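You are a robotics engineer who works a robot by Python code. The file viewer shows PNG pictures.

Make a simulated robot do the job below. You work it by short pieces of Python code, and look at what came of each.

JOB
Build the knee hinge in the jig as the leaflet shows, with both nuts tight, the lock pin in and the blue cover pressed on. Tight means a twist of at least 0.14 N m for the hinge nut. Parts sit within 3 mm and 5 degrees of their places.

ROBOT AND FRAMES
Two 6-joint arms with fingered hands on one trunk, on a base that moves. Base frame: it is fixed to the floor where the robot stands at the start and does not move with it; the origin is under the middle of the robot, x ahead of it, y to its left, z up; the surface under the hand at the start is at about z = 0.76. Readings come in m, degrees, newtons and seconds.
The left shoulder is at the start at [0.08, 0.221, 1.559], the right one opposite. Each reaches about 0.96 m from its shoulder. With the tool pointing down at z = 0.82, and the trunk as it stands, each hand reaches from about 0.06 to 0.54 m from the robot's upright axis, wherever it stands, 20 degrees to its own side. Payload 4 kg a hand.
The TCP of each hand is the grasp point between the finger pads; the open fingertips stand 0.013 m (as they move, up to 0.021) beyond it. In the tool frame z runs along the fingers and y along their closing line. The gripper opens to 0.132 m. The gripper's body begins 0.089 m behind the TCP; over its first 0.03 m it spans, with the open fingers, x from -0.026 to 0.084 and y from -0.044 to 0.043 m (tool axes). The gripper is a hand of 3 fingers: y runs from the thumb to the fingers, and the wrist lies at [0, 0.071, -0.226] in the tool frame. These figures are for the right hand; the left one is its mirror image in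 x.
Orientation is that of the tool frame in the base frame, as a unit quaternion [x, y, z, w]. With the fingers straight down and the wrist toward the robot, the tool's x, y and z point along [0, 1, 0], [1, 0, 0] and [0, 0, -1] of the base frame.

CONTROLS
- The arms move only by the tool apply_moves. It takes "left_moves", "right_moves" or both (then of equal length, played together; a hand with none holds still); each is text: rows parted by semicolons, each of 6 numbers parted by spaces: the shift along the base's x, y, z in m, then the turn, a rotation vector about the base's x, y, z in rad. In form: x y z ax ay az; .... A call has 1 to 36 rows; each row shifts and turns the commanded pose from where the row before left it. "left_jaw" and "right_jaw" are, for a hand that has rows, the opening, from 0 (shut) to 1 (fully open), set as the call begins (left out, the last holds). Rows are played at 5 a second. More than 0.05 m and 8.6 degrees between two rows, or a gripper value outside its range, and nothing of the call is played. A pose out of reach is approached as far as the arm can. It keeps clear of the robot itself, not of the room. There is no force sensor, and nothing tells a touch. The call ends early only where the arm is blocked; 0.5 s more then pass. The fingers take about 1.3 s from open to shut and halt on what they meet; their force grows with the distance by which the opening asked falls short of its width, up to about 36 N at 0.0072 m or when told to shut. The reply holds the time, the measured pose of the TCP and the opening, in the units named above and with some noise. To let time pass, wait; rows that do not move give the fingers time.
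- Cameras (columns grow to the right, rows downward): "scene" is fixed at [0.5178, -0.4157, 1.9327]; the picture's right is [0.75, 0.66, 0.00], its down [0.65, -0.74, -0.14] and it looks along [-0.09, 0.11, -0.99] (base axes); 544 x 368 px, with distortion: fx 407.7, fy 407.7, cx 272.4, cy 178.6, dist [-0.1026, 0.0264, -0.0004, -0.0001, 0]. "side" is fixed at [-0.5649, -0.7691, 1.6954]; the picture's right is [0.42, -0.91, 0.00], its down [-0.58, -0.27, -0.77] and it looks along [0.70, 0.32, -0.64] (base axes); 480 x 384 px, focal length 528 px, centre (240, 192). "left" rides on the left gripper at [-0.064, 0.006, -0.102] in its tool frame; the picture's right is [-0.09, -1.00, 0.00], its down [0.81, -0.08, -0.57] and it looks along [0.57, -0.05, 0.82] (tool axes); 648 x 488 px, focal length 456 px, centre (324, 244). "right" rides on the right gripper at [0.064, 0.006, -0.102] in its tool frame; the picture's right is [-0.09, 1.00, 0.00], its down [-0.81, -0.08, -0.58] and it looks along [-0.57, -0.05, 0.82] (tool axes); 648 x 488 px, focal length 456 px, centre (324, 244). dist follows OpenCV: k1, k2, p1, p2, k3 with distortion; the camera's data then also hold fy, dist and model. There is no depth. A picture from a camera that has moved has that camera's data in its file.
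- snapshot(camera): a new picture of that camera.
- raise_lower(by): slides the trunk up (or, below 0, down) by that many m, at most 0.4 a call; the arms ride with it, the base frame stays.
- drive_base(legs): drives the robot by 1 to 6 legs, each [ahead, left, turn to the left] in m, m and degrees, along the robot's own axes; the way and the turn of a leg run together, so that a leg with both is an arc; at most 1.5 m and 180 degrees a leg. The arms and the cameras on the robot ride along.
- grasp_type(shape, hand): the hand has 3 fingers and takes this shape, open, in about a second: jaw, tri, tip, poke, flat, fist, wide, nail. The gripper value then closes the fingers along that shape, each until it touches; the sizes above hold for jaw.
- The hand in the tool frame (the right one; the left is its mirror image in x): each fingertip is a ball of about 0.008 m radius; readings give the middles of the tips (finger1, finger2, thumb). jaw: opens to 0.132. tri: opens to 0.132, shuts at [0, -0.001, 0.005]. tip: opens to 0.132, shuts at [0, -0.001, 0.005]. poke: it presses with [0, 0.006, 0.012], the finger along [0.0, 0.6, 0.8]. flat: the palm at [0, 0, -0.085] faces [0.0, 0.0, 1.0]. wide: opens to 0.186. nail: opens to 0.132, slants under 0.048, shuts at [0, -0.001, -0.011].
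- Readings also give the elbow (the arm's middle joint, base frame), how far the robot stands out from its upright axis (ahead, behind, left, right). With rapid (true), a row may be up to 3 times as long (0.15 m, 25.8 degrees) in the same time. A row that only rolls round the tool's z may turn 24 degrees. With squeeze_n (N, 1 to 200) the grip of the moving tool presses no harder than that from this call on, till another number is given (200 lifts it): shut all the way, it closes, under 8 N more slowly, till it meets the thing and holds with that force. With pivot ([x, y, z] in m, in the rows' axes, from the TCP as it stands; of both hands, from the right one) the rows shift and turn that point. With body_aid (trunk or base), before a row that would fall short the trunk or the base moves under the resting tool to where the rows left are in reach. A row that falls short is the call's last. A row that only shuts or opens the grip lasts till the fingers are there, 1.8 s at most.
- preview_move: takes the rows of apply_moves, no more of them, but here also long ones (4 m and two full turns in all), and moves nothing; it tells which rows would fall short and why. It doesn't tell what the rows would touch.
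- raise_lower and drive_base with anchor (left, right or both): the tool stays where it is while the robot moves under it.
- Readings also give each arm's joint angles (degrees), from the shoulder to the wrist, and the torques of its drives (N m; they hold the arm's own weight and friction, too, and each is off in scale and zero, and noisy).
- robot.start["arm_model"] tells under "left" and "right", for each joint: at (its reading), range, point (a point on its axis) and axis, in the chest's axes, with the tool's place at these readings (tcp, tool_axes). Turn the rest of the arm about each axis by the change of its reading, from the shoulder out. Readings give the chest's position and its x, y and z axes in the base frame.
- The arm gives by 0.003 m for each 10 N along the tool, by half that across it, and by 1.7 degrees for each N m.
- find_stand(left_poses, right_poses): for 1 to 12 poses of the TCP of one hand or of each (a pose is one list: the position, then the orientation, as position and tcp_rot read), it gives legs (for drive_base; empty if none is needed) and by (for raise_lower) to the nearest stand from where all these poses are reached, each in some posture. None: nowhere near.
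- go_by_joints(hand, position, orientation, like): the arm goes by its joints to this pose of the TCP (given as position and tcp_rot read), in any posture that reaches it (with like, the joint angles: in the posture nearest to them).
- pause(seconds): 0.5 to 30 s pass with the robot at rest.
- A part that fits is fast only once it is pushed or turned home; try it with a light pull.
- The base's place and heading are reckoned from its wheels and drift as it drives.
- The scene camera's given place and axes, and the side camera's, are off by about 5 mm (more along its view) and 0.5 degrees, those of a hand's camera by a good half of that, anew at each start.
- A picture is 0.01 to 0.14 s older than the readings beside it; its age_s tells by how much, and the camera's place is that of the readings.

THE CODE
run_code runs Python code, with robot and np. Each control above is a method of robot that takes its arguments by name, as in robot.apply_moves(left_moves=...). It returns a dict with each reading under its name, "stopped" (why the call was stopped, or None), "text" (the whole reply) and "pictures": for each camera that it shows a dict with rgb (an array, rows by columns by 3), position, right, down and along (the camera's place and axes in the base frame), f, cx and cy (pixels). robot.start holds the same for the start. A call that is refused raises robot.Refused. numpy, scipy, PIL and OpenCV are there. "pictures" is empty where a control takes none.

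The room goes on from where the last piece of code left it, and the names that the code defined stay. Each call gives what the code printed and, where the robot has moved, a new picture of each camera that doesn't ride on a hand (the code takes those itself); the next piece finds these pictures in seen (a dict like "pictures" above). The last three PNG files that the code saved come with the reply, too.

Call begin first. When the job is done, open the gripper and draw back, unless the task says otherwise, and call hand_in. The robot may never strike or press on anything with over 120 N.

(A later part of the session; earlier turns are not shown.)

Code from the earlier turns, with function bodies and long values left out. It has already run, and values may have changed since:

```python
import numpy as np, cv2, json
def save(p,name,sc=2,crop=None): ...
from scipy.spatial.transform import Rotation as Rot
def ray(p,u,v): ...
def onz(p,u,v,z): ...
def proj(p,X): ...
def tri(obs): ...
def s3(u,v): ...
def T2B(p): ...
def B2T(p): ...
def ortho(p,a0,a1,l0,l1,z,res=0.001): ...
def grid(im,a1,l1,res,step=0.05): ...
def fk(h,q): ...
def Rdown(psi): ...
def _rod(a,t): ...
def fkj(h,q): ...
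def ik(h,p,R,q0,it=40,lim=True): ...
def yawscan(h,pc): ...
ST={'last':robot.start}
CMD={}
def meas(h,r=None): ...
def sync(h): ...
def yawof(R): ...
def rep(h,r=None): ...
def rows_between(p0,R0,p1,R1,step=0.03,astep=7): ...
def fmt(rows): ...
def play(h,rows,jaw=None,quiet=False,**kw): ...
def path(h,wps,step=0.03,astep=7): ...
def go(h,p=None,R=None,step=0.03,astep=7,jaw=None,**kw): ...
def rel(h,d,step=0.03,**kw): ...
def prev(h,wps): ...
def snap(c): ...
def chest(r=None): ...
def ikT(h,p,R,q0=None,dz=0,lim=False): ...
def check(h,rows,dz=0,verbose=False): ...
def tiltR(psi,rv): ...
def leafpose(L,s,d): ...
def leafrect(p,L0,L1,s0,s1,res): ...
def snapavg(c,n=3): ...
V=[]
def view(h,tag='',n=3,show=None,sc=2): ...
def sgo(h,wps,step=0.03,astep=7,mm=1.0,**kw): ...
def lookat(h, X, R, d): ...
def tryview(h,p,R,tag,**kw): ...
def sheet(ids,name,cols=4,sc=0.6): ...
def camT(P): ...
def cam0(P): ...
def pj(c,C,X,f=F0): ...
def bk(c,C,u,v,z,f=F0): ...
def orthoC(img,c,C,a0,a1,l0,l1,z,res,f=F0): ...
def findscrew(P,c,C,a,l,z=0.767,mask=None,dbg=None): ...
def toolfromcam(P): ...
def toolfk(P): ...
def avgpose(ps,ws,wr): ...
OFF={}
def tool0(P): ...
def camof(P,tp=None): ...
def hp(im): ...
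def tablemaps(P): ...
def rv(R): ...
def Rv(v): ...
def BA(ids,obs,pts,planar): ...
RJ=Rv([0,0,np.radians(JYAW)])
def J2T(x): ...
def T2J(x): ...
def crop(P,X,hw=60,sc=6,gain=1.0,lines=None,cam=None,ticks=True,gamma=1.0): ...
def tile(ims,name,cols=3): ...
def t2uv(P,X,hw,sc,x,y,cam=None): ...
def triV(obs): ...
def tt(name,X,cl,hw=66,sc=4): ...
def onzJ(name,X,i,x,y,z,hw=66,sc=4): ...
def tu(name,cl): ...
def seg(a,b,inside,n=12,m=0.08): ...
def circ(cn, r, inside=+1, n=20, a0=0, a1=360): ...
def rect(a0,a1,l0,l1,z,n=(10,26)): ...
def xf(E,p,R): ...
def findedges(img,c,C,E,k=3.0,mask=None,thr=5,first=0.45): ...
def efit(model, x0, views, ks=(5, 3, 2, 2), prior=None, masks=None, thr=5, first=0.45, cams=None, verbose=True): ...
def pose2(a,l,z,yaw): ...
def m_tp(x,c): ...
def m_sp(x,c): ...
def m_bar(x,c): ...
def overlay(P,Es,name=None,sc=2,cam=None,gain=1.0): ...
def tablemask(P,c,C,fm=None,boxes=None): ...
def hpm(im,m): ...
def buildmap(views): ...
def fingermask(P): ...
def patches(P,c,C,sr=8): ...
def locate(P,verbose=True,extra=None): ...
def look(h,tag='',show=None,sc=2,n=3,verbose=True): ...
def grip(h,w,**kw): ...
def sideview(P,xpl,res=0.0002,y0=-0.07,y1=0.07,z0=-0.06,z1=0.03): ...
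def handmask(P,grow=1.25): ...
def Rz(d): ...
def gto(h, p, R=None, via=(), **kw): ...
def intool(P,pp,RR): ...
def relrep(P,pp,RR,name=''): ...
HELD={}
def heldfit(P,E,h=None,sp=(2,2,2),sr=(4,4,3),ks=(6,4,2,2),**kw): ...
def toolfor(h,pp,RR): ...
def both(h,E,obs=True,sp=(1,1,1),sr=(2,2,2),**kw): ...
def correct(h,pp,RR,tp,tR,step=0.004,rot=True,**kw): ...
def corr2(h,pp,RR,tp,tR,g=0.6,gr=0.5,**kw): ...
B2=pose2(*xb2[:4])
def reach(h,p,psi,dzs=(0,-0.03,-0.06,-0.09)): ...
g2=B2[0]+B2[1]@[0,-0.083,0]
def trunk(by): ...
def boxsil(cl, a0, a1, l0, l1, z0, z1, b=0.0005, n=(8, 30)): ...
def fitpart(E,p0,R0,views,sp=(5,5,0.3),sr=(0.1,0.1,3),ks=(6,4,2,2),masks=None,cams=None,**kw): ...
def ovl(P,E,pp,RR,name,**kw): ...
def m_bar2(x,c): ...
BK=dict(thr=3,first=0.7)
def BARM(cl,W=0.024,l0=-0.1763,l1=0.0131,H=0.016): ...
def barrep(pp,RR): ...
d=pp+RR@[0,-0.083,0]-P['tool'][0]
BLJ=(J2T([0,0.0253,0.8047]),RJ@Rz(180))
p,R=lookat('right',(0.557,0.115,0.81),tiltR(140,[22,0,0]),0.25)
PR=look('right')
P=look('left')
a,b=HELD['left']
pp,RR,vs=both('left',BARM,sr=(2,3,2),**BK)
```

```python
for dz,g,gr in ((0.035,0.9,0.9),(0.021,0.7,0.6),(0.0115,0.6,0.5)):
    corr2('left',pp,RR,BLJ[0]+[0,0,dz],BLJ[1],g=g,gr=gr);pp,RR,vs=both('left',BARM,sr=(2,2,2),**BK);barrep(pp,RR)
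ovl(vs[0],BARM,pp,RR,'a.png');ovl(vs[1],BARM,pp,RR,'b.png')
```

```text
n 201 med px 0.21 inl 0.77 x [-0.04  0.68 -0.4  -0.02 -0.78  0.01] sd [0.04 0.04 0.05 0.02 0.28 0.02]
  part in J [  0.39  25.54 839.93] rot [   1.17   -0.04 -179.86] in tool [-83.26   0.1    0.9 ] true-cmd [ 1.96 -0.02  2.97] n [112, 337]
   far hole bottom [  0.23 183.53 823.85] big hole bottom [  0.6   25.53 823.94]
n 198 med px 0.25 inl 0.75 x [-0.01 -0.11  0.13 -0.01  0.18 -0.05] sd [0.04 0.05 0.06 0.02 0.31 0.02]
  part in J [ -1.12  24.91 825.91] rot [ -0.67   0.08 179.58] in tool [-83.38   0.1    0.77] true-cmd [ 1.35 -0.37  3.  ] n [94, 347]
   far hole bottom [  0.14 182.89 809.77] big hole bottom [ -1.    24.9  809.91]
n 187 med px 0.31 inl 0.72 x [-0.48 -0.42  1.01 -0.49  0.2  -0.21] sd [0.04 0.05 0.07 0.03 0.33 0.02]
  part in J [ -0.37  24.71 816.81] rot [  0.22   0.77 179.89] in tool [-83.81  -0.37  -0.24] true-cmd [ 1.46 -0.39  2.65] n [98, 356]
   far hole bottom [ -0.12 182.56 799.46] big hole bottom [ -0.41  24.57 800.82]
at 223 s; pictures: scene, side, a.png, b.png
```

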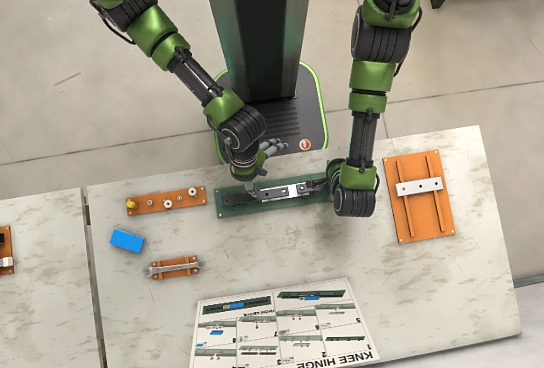

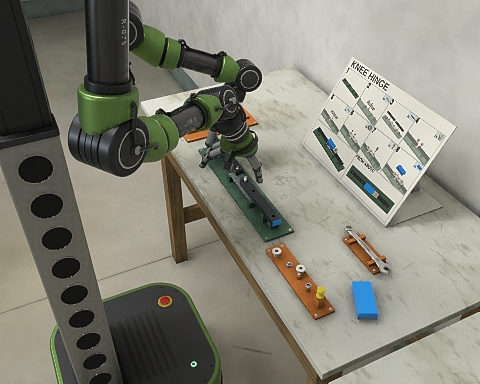

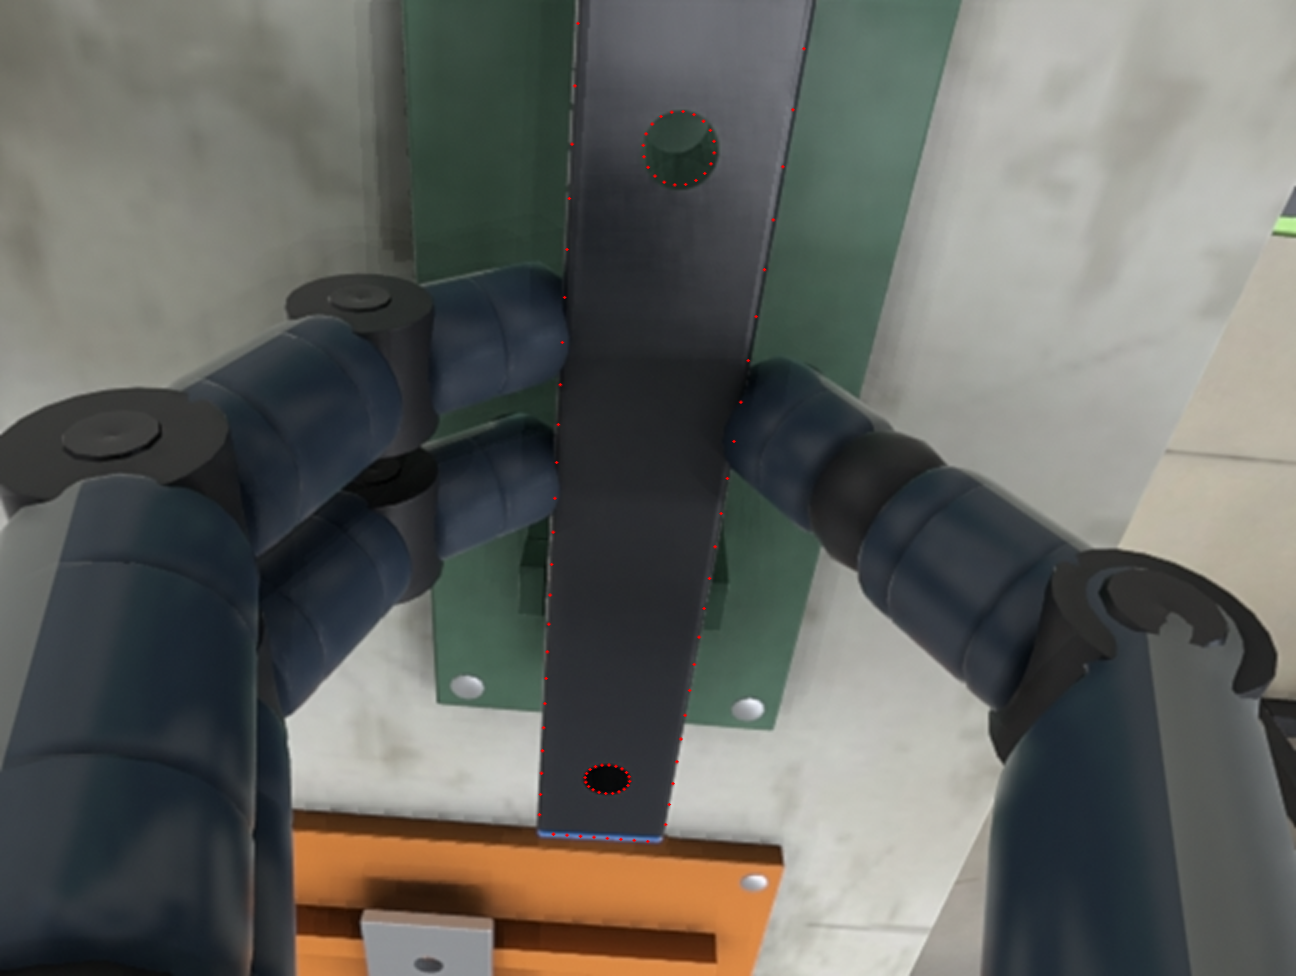

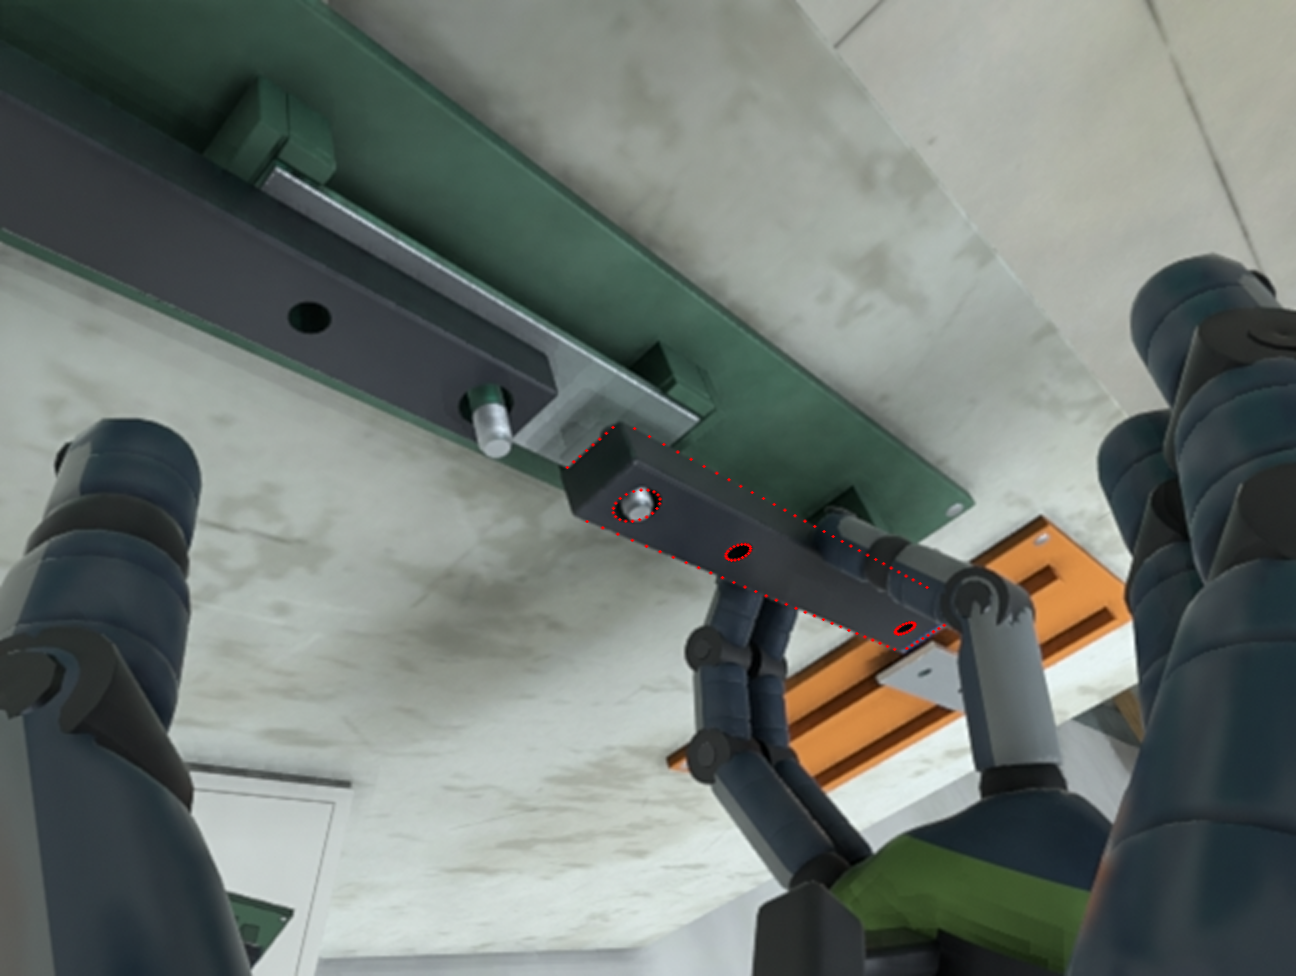

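```python
for dz,g,gr in ((0.0055,0.9,0),(0.0005,0.5,0)):
    corr2('left',pp,RR,BLJ[0]+[0,0.0001,dz],BLJ[1],g=g,gr=gr,step=0.002);pp,RR,vs=both('left',BARM,sr=(2,2,2),**BK);barrep(pp,RR)
ovl(vs[0],BARM,pp,RR,'a.png');ovl(vs[1],BARM,pp,RR,'b.png')
```

```text
n 182 med px 0.26 inl 0.73 x [ 0.   -0.02 -0.01 -0.02  0.05  0.  ] sd [0.04 0.05 0.07 0.03 0.3  0.02]
  part in J [ -0.27  25.58 810.14] rot [  0.38   0.77 179.91] in tool [-83.83  -0.36  -0.23] true-cmd [ 1.19 -0.11  2.64] n [89, 355]
   far hole bottom [ -0.09 183.44 792.79] big hole bottom [ -0.34  25.45 794.14]
n 184 med px 0.34 inl 0.72 x [ 0.17  0.57 -1.17  0.59 -0.46  0.13] sd [0.04 0.04 0.07 0.03 0.35 0.02]
  part in J [  0.52  26.09 804.31] rot [   0.37    0.09 -179.89] in tool [-83.24  -0.21   0.94] true-cmd [ 1.57 -0.09  2.87] n [87, 354]
   far hole bottom [  0.28 184.11 788.48] big hole bottom [  0.59  26.11 788.31]
at 225 s; pictures: scene, side, a.png, b.png
```

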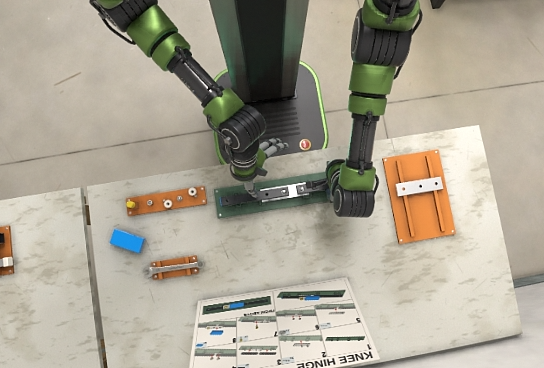

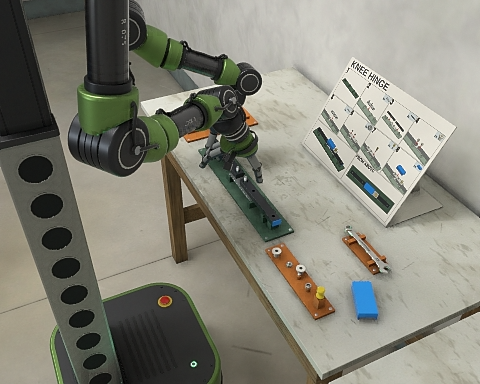

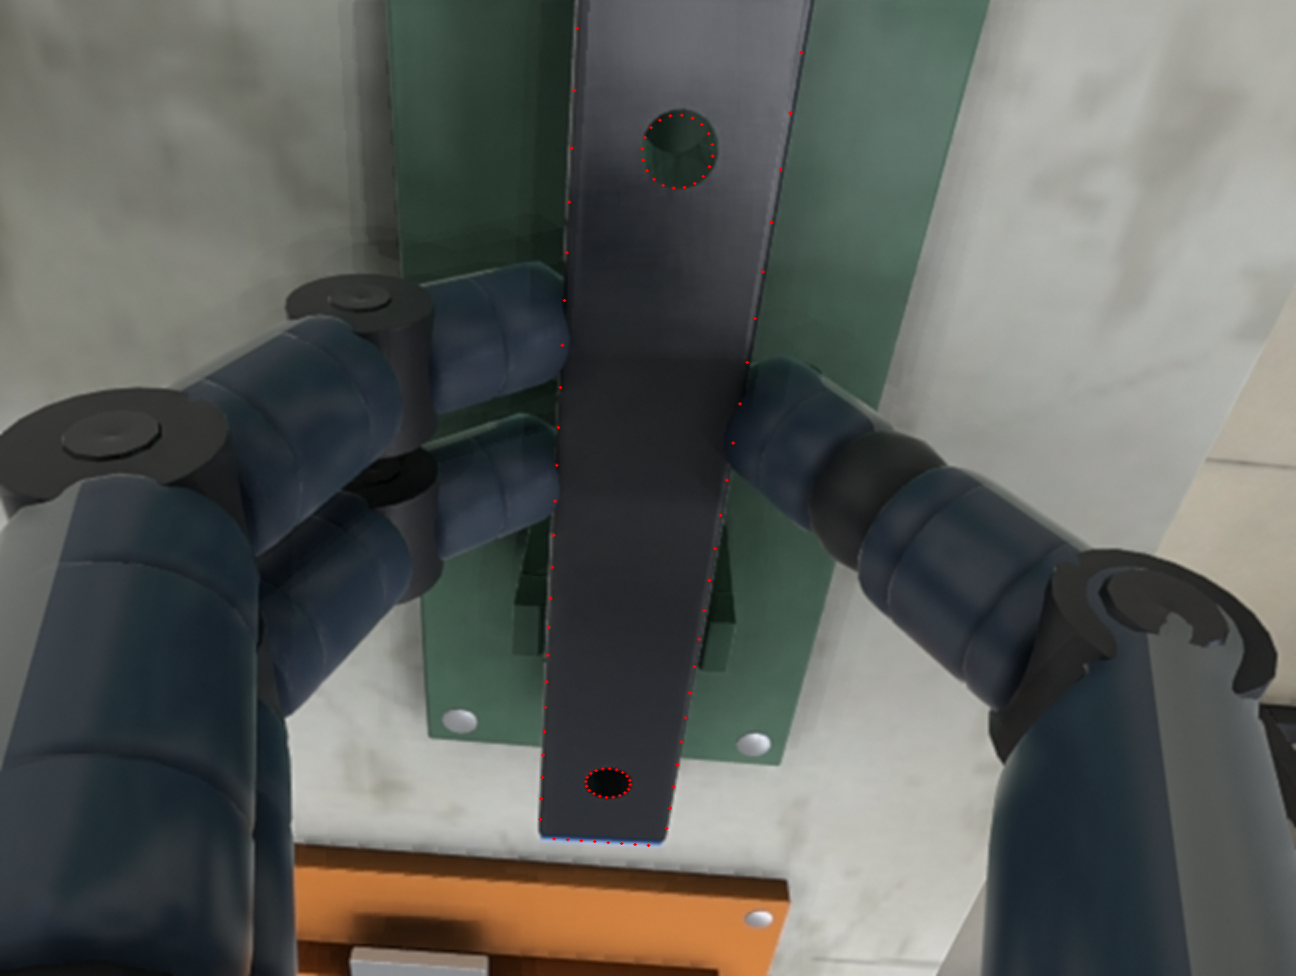

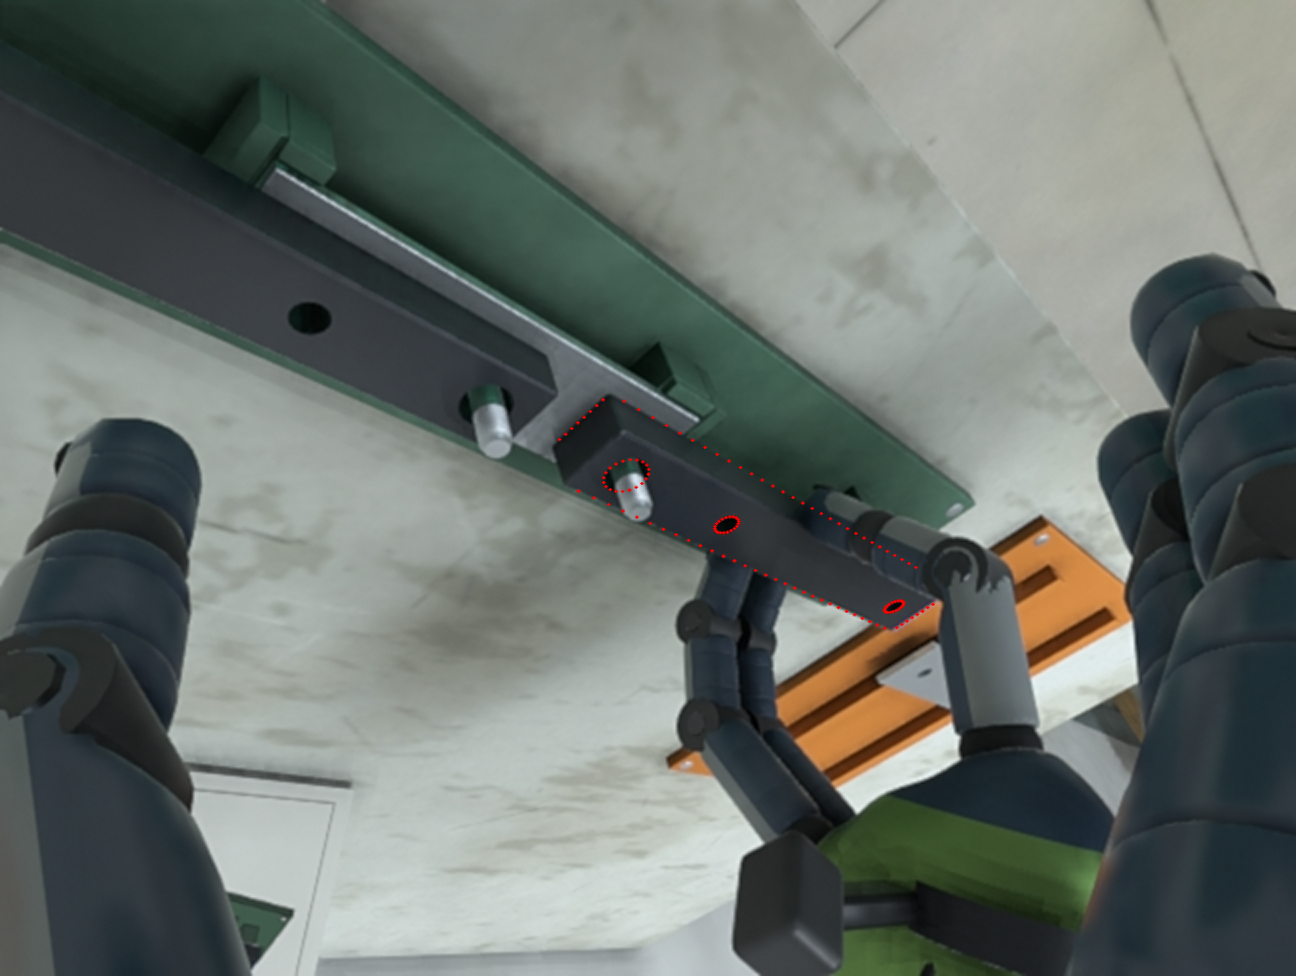

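```python
rel('left',(-0.0001,-0.0002,-0.001),step=0.001,quiet=True)
grip('left',0.036,n=5)
rel('left',(0,0,0.04),step=0.01)
sgo('left',[((0.60,0.30,0.86),-45),((0.56,0.36,0.89),-90)])
ids=[]
for X,psi,tl,d in [((0.557,0.088,0.81),120,[0,15,0],0.19),((0.557,0.088,0.81),90,[0,30,0],0.19),((0.557,0.088,0.81),175,[-25,0,0],0.19)]:
    p,R=lookat('right',X,tiltR(psi,tl),d);print(p)
    sgo('right',[(p,R)],quiet=True);P=look('right');ids.append(P['id'])
tile([crop(V[i],[0.557,0.088,0.805],110,3,1.2) for i in ids],'a.png',3)
```

```text
l t=227.2 p=[0.5573 0.1972 0.8024] yaw=0.6 z=[ 0.02  -0.018 -1.   ] err_mm=[ 2.  -0.3  2.4] err_deg=[-0.2 -0.1  0.2] w=0.0358 q=[ -14    7    0   58   10 -103   13] ch=1.574 stop=None
  tips [[-0.0119, 0.026, 0.0042], [0.0118, 0.026, 0.0046], [0.0, -0.0277, 0.0044]]
l t=228.5 p=[0.556  0.1978 0.8433] yaw=0.6 z=[ 0.02  -0.018 -1.   ] err_mm=[0.7 0.3 3.3] err_deg=[-0.2 -0.1  0.2] w=0.0358 q=[ -14    4    0   70   10 -111   14] ch=1.574 stop=None
l t=231.9 p=[0.5602 0.3591 0.8924] yaw=-90.1 z=[-0.002 -0.001 -1.   ] err_mm=[ 0.2 -0.9  2.4] err_deg=[-0.   0.1 -0.1] w=0.0358 q=[ -1 -10   0  93 -40 -85 -85] ch=1.574 stop=None
[0.5322 0.0689 0.8724]
#120 right n=636 e=0.05 d=[-0.82  1.47 -0.59 -0.01 -0.02  0.01] tool=[530.13  72.69 872.21] true-cmd=[-2.04  3.82 -0.16] [-0.12 -0.03  0.29]
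[0.5455 0.0915 0.8788]
#121 right n=491 e=0.06 d=[-0.84  1.07 -0.28 -0.06  0.08 -0.08] tool=[544.25  94.86 879.28] true-cmd=[-1.28  3.36  0.52] [-0.02  0.18  0.04]
[0.5497 0.071  0.8773]
#122 right n=527 e=0.07 d=[-0.56  1.16  0.02 -0.1   0.01  0.02] tool=[548.89  74.34 878.4 ] true-cmd=[-0.76  3.33  1.1 ] [-0.01  0.09  0.08]
at 239 s; pictures: scene, side, a.png
```

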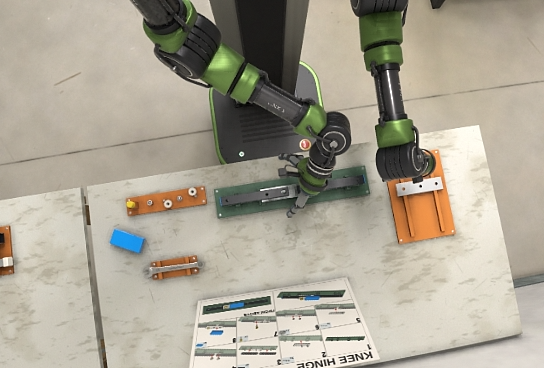

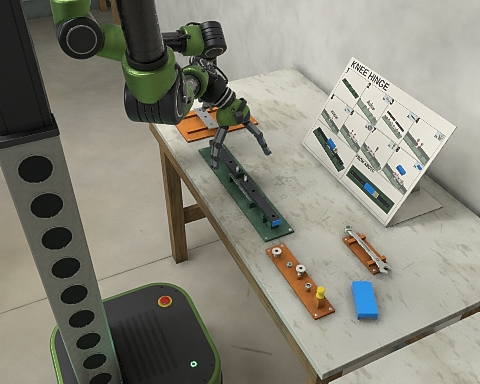

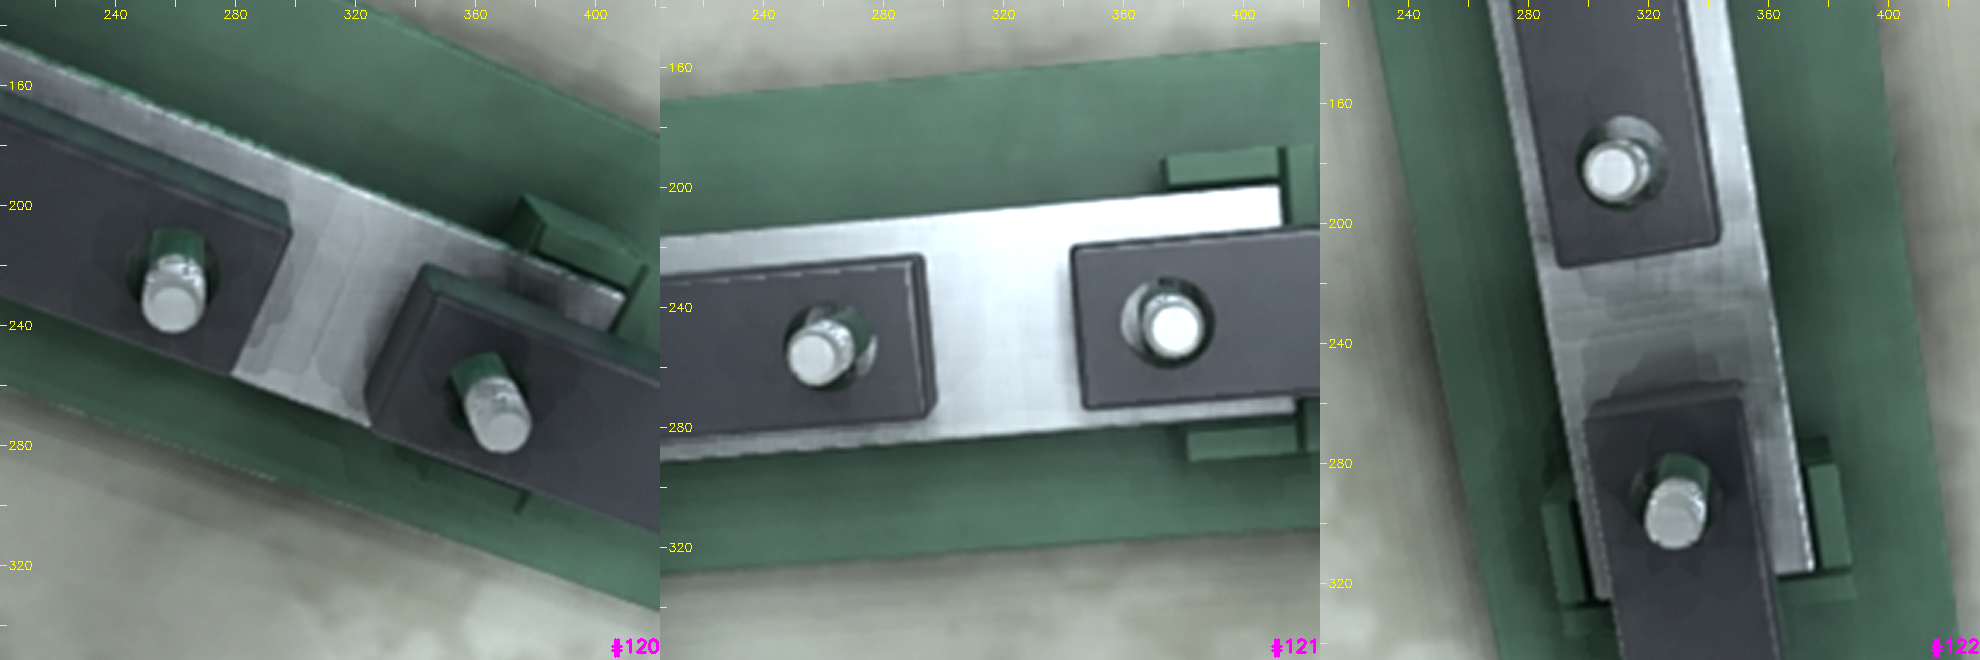

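```python
vs=[V[i] for i in ids]
def fitcirc(p0,d0,vs,inside,pri=(2,2,2,1),ks=(3,2,2),verbose=True,**kw):
    x=efit(lambda x,c: circ(x[:3]/1e3,x[3]/2e3,inside,32),np.r_[np.array(p0)*1e3,d0],vs,ks,np.array(pri),[handmask(P) for P in vs],verbose=verbose,**kw)
    return x[:3]/1e3,x[3]
for u in (0.0255,-0.0245):
    p,d=fitcirc(J2T([0,u,0.819]),6,vs,-1);print('stud',(T2J(p)*1e3).round(2),d)
    p,d=fitcirc(J2T([0,u,0.8047]),13.2,vs,+1,thr=2,first=0.2,pri=(2,2,0.2,0.3));print('hole',(T2J(p)*1e3).round(2),d)
p,d=fitcirc(J2T([0,-0.072,0.8047]),8.2,vs,+1,thr=2,first=0.3);print('lock hole',(T2J(p)*1e3).round(2),d)
OFF['right']=np.array([-0.0003,0.0026,0.0005])
ids2=[]
sgo('right',[((0.54,-0.05,0.89),tiltR(130,[0,0,0]))],quiet=True)
for X,psi,tl,d in [((0.53,-0.22,0.78),90,[0,25,0],0.2),((0.53,-0.33,0.79),90,[0,25,0],0.2),((0.53,-0.33,0.79),90,[0,-30,0],0.19),((0.53,-0.22,0.78),90,[0,-30,0],0.19)]:
    p,R=lookat('right',X,tiltR(psi,tl),d);print(p)
    if tl[1]<0 and X[1]<-0.3: sgo('right',[((0.47,-0.33,0.89),90)],quiet=True)
    sgo('right',[(p,R)],quiet=True);P=look('right');ids2.append(P['id'])
tile([cv2.resize(V[i]['rgb'][90:400],None,fx=2,fy=2,interpolation=cv2.INTER_CUBIC) for i in ids2[:2]],'a.png',1)
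tile([cv2.resize(V[i]['rgb'][120:380],None,fx=2.5,fy=2.5,interpolation=cv2.INTER_CUBIC) for i in ids2[2:]],'b.png',1)
```

```text
n 87 med px 0.14 inl 0.77 x [557.2 113.9 818.9   6.1] sd [0.04 0.04 0.14 0.04]
stud [  0.04  25.67 818.9 ] 6.098835746021988
n 87 med px 0.21 inl 0.74 x [557.62 113.81 804.65  13.58] sd [0.03 0.04 0.13 0.04]
hole [  0.46  25.58 804.65] 13.578866517485595
n 93 med px 0.22 inl 0.74 x [557.44  63.75 819.31   6.21] sd [0.05 0.03 0.15 0.04]
stud [ -0.01 -24.48 819.31] 6.214292042634925
n 91 med px 0.21 inl 0.78 x [557.35  63.39 804.39  13.56] sd [0.03 0.03 0.14 0.04]
hole [ -0.1  -24.84 804.39] 13.559135242471873
n 95 med px 0.1 inl 0.98 x [557.58  16.37 804.63   8.47] sd [0.03 0.04 0.13 0.03]
lock hole [ -0.15 -71.86 804.63] 8.474848566498645
[ 0.5109 -0.216   0.8573]
#123 right n=384 e=0.09 d=[-0.47 -0.09 -0.32 -0.01  0.02 -0.04] tool=[ 510.36 -213.01  857.35] true-cmd=[-0.53  2.99  0.01] [0.01 0.1  0.27]
[ 0.5109 -0.326   0.8673]
#124 right n=234 e=0.07 d=[-0.78 -0.62 -0.37 -0.05  0.06 -0.02] tool=[ 509.65 -323.9   867.17] true-cmd=[-1.23  2.1  -0.17] [-0.    0.14  0.25]
[ 0.4647 -0.3265  0.8145]
#125 right n=0 e=0.00 d=[0. 0. 0. 0. 0. 0.] tool=[ 465.1  -323.99  824.33] true-cmd=[0.38 2.5  9.88] [0.15 7.18 0.35]
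[ 0.4647 -0.2165  0.8045]
#126 right n=0 e=0.00 d=[0. 0. 0. 0. 0. 0.] tool=[ 465.07 -269.02  819.32] true-cmd=[  0.35 -52.52  14.87] [0.11 7.19 0.34]
at 250 s; pictures: scene, side, a.png, b.png
```

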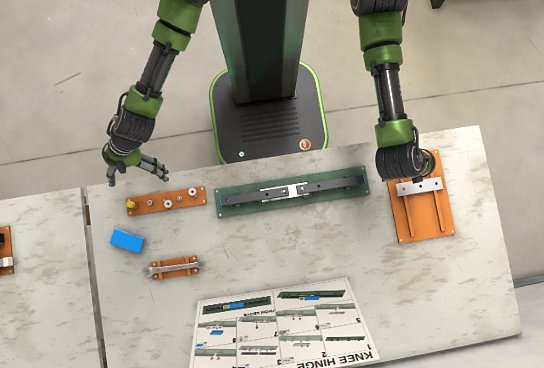

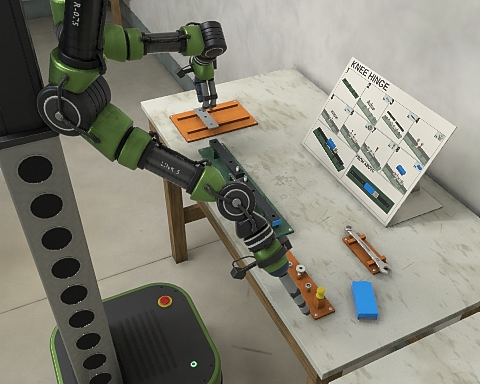

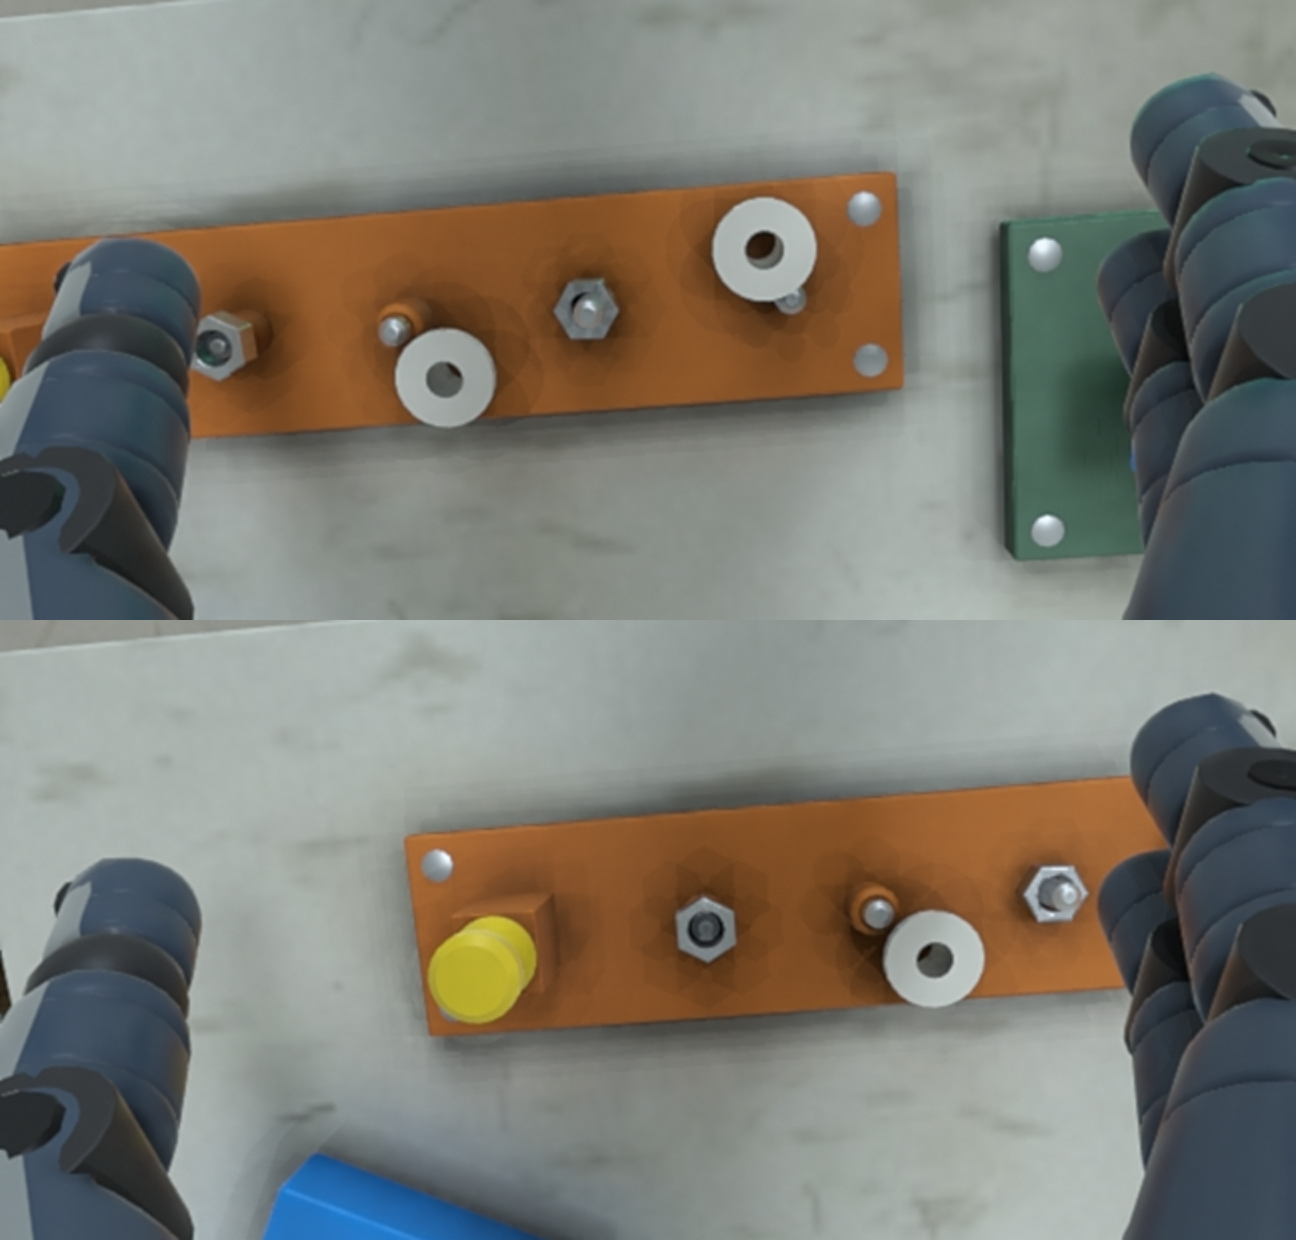

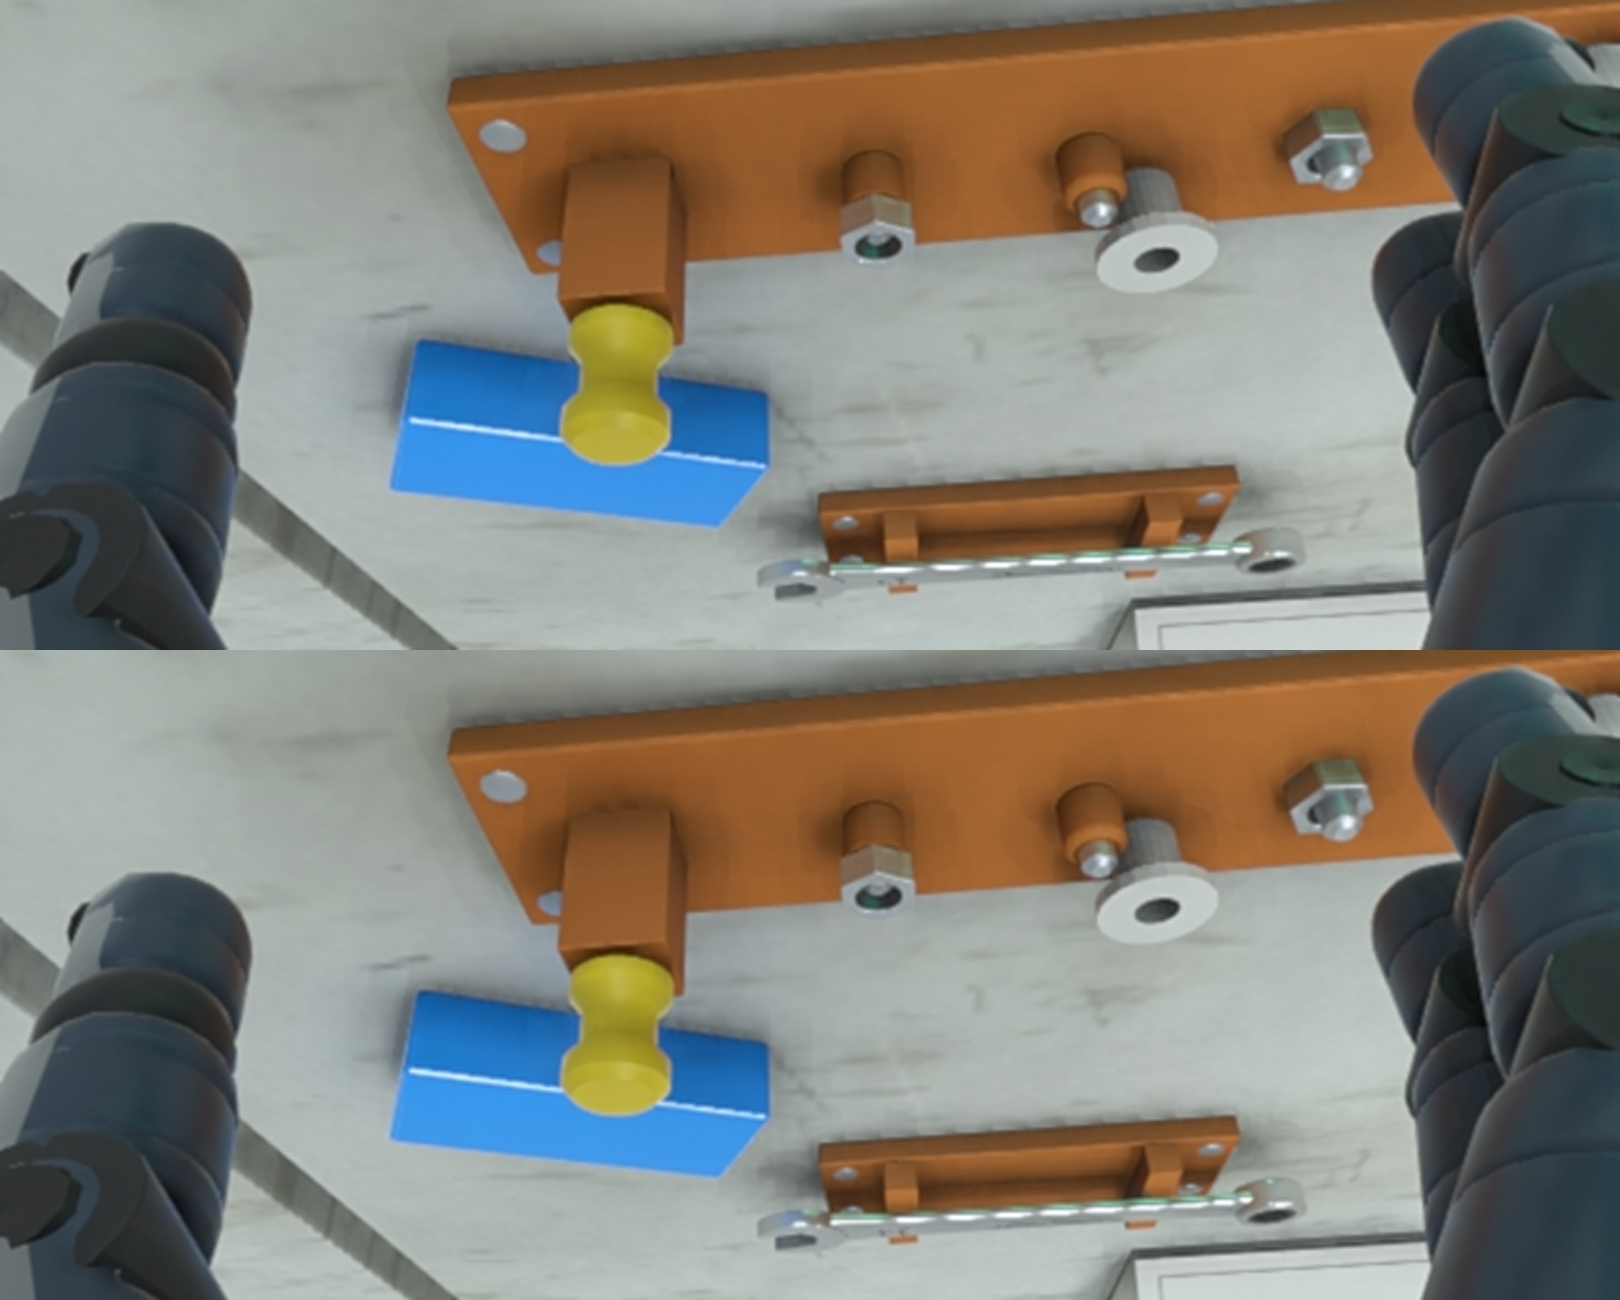

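```python
r=ST['last'];print(r['text']);print([k for k in r if k not in robot.start])
```

```text
time: 250.2
left_position: [0.6606, -0.0847, 0.8939]
left_tcp_rot: [0.94, -0.342, -0.001, 0.0]
left_width: 0.0358
left_shape: jaw
left_fingertips: [[-0.0119, 0.026, 0.0042], [0.0118, 0.026, 0.0046], [0.0, -0.0277, 0.0044]]
left_joint angles: [-0.6, -9.6, 0.0, 92.7, -40.1, -85.4, -85.1]
left_joint torques: [-0.65, 3.11, 0.22, 11.43, -0.21, -0.33, 0.15]
left_elbow: [0.3628, 0.0795, 1.1984]
right_position: [0.148, -0.5468, 0.8334]
right_tcp_rot: [0.332, 0.923, -0.065, 0.182]
right_width: 0.132
right_shape: jaw
right_fingertips: [[0.0123, 0.0735, 0.0049], [-0.0116, 0.0747, 0.0052], [-0.0004, -0.075, 0.0033]]
right_joint angles: [39.2, -26.0, 0.0, 91.5, -38.8, -29.4, -93.2]
right_joint torques: [-0.87, -0.65, 1.11, 6.92, 0.0, 0.19, 0.1]
right_elbow: [0.0708, -0.1478, 1.2221]
right hand out of reach, approached as far as the arm can: row 1 (row 1: the arm would meet the robot's body; short by 0.028 m and 0.0 degrees)
right joints allow a turn about the tool's z of: [310.0, 0.0]
trunk travel left (down, up): [-0.826, 0.014]
robot x, y, heading: [0.1765, -0.055, -40.4]
stands out: [0.433, 0.29, 0.355, 0.481]
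chest position: [0.1769, -0.0568, 1.5728]
chest axes: [[0.7654, -0.6435, -0.0008], [0.6435, 0.7654, 0.0], [0.0006, -0.0005, 1.0]]
['right hand out of reach, approached as far as the arm can', "right joints allow a turn about the tool's z of"]
at 250 s; pictures: none, as the robot has not moved
```

```python
def resync(h):
    p,R=meas(h);CMD[h]=[p-OFF[h],R]
def play(h,rows,jaw=None,quiet=False,**kw):
    for i in range(0,len(rows),36):
        ch=rows[i:i+36];a={h+'_moves':fmt(ch)}
        if jaw is not None: a[h+'_jaw']=float(jaw)
        r=robot.apply_moves(**a,**kw);ST['last']=r
        for w in ch:
            CMD[h][0]=CMD[h][0]+w[:3];CMD[h][1]=Rot.from_rotvec(w[3:]).as_matrix()@CMD[h][1]
        extra={k:r[k] for k in r if k not in robot.start and 'joints allow' not in k}
        if extra: print('NOTE',extra)
        if r['stopped'] or any('reach' in k for k in extra):
            print('STOPPED',r['stopped']);rep(h);resync(h);raise RuntimeError('stopped')
    if not quiet: rep(h)
    return r
resync('right')
for i in (125,126):
    V[i]['cmd']=(V[i]['me'][0]-OFF['right'],V[i]['me'][1]);locate(V[i])
sgo('right',[((0.49,-0.30,0.885),tiltR(90,[0,-5,0]))]);P=look('right')
def tu(name,cl):
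    Y,e=triV([(V[i],np.array(uv)) for i,uv in cl]);print(name.ljust(12),(Y*1000).round(1),e);return Y
f1=lambda x,y:((x+.5)/2-.5,((y%620)+.5)/2-.5+90)
f2=lambda x,y:((x+.5)/2.5-.5,((y%650)+.5)/2.5-.5+120)
f0=lambda x,y:((x+.5)/2-.5,(y+.5)/2-.5)
bu1=tu('bush1',[(123,f1(764,249)),(2,f0(984,347)),(1,f0(132,337))])
bu2=tu('bush2',[(123,f1(445,379)),(124,f1(934,959)),(125,f2(1157,259)),(2,f0(685,454))])
nu1=tu('nut1',[(123,f1(587,310)),(124,f1(1055,894)),(125,f2(1334,158)),(2,f0(803,385))])
nu2=tu('nut2',[(123,f1(214,347)),(124,f1(706,929)),(125,f2(878,243)),(2,f0(479,435))])
pg1=tu('peg by nut1',[(123,f1(587,309)),(124,f1(1063,895)),(125,f2(1342,176)),(2,f0(806,394))])
pg2=tu('peg by b2',[(123,f1(394,330)),(124,f1(878,913)),(125,f2(1099,213)),(2,f0(636,413))])
pn=tu('pin top',[(124,f1(474,977)),(125,f2(616,443)),(2,f0(253,530))])
vsS=[V[i] for i in (1,2,3,5,6,7,8,12,14,16,123,124,125,P['id'])]
for b in (bu1,bu2):
    fitcirc(b,23,vsS,-1,ks=(4,2,2));fitcirc(b,8.5,vsS,+1,ks=(4,2,2))
tile([crop(V[i],bu1,40,5,1.1) for i in (3,7,12,14,123,P['id'])]+[crop(V[i],bu2,40,5,1.1) for i in (2,13,14,124,125,P['id'])],'a.png',4)
```

```text
#125 right n=51 e=0.19 d=[ 0.62 -0.51  0.39 -0.04 -0.01 -0.02] tool=[ 465.97 -324.39  833.95] true-cmd=[0.74 1.89 1.05] [-0.01 -0.09 -0.11]
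#126 right n=51 e=0.18 d=[ 0.59 -0.46  0.35 -0.03 -0.01 -0.02] tool=[ 465.87 -324.4   833.9 ] true-cmd=[0.72 1.94 1.  ] [ 0.05 -0.05 -0.1 ]
r t=251.4 p=[ 0.4908 -0.2976  0.8857] yaw=89.8 z=[ 0.09  -0.008 -0.996] err_mm=[0.8 2.4 0.7] err_deg=[-0.4 -0.2 -0.2] w=0.1320 q=[ 19 -21   0 101 -40 -66 -94] ch=1.574 stop=None
#127 right n=365 e=0.06 d=[-0.09  0.08  0.28 -0.07 -0.06 -0.13] tool=[ 490.15 -297.63  885.95] true-cmd=[0.15 2.37 0.95] [-0.43 -0.21 -0.2 ]
bush1        [ 516.4 -190.3  785.9] [0.3 0.3 0.1]
bush2        [ 540.4 -262.9  786. ] [0.4 0.2 0.4 0.6]
nut1         [ 529.1 -231.1  774.6] [0.1 0.6 1.  0.4]
nut2         [ 529.8 -314.5  785.6] [0.4 0.1 0.3 0.3]
peg by nut1  [ 528.7 -231.   779.1] [1.6 1.  0.6 1. ]
peg by b2    [ 529.3 -274.5  782.4] [0.4 0.5 0.7 0.7]
pin top      [ 529.3 -360.1  821.6] [1.1 1.3 2. ]
n 357 med px 0.14 inl 0.89 x [ 516.62 -190.39  786.47   22.18] sd [0.01 0.01 0.03 0.02]
n 384 med px 0.12 inl 1.0 x [ 516.63 -190.38  786.53    8.18] sd [0.01 0.01 0.03 0.02]
n 307 med px 0.14 inl 0.84 x [ 540.44 -263.07  786.48   22.1 ] sd [0.02 0.02 0.03 0.02]
n 314 med px 0.11 inl 0.98 x [ 540.5  -263.07  786.47    8.16] sd [0.02 0.01 0.03 0.02]
at 251 s; pictures: scene, side, a.png
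```

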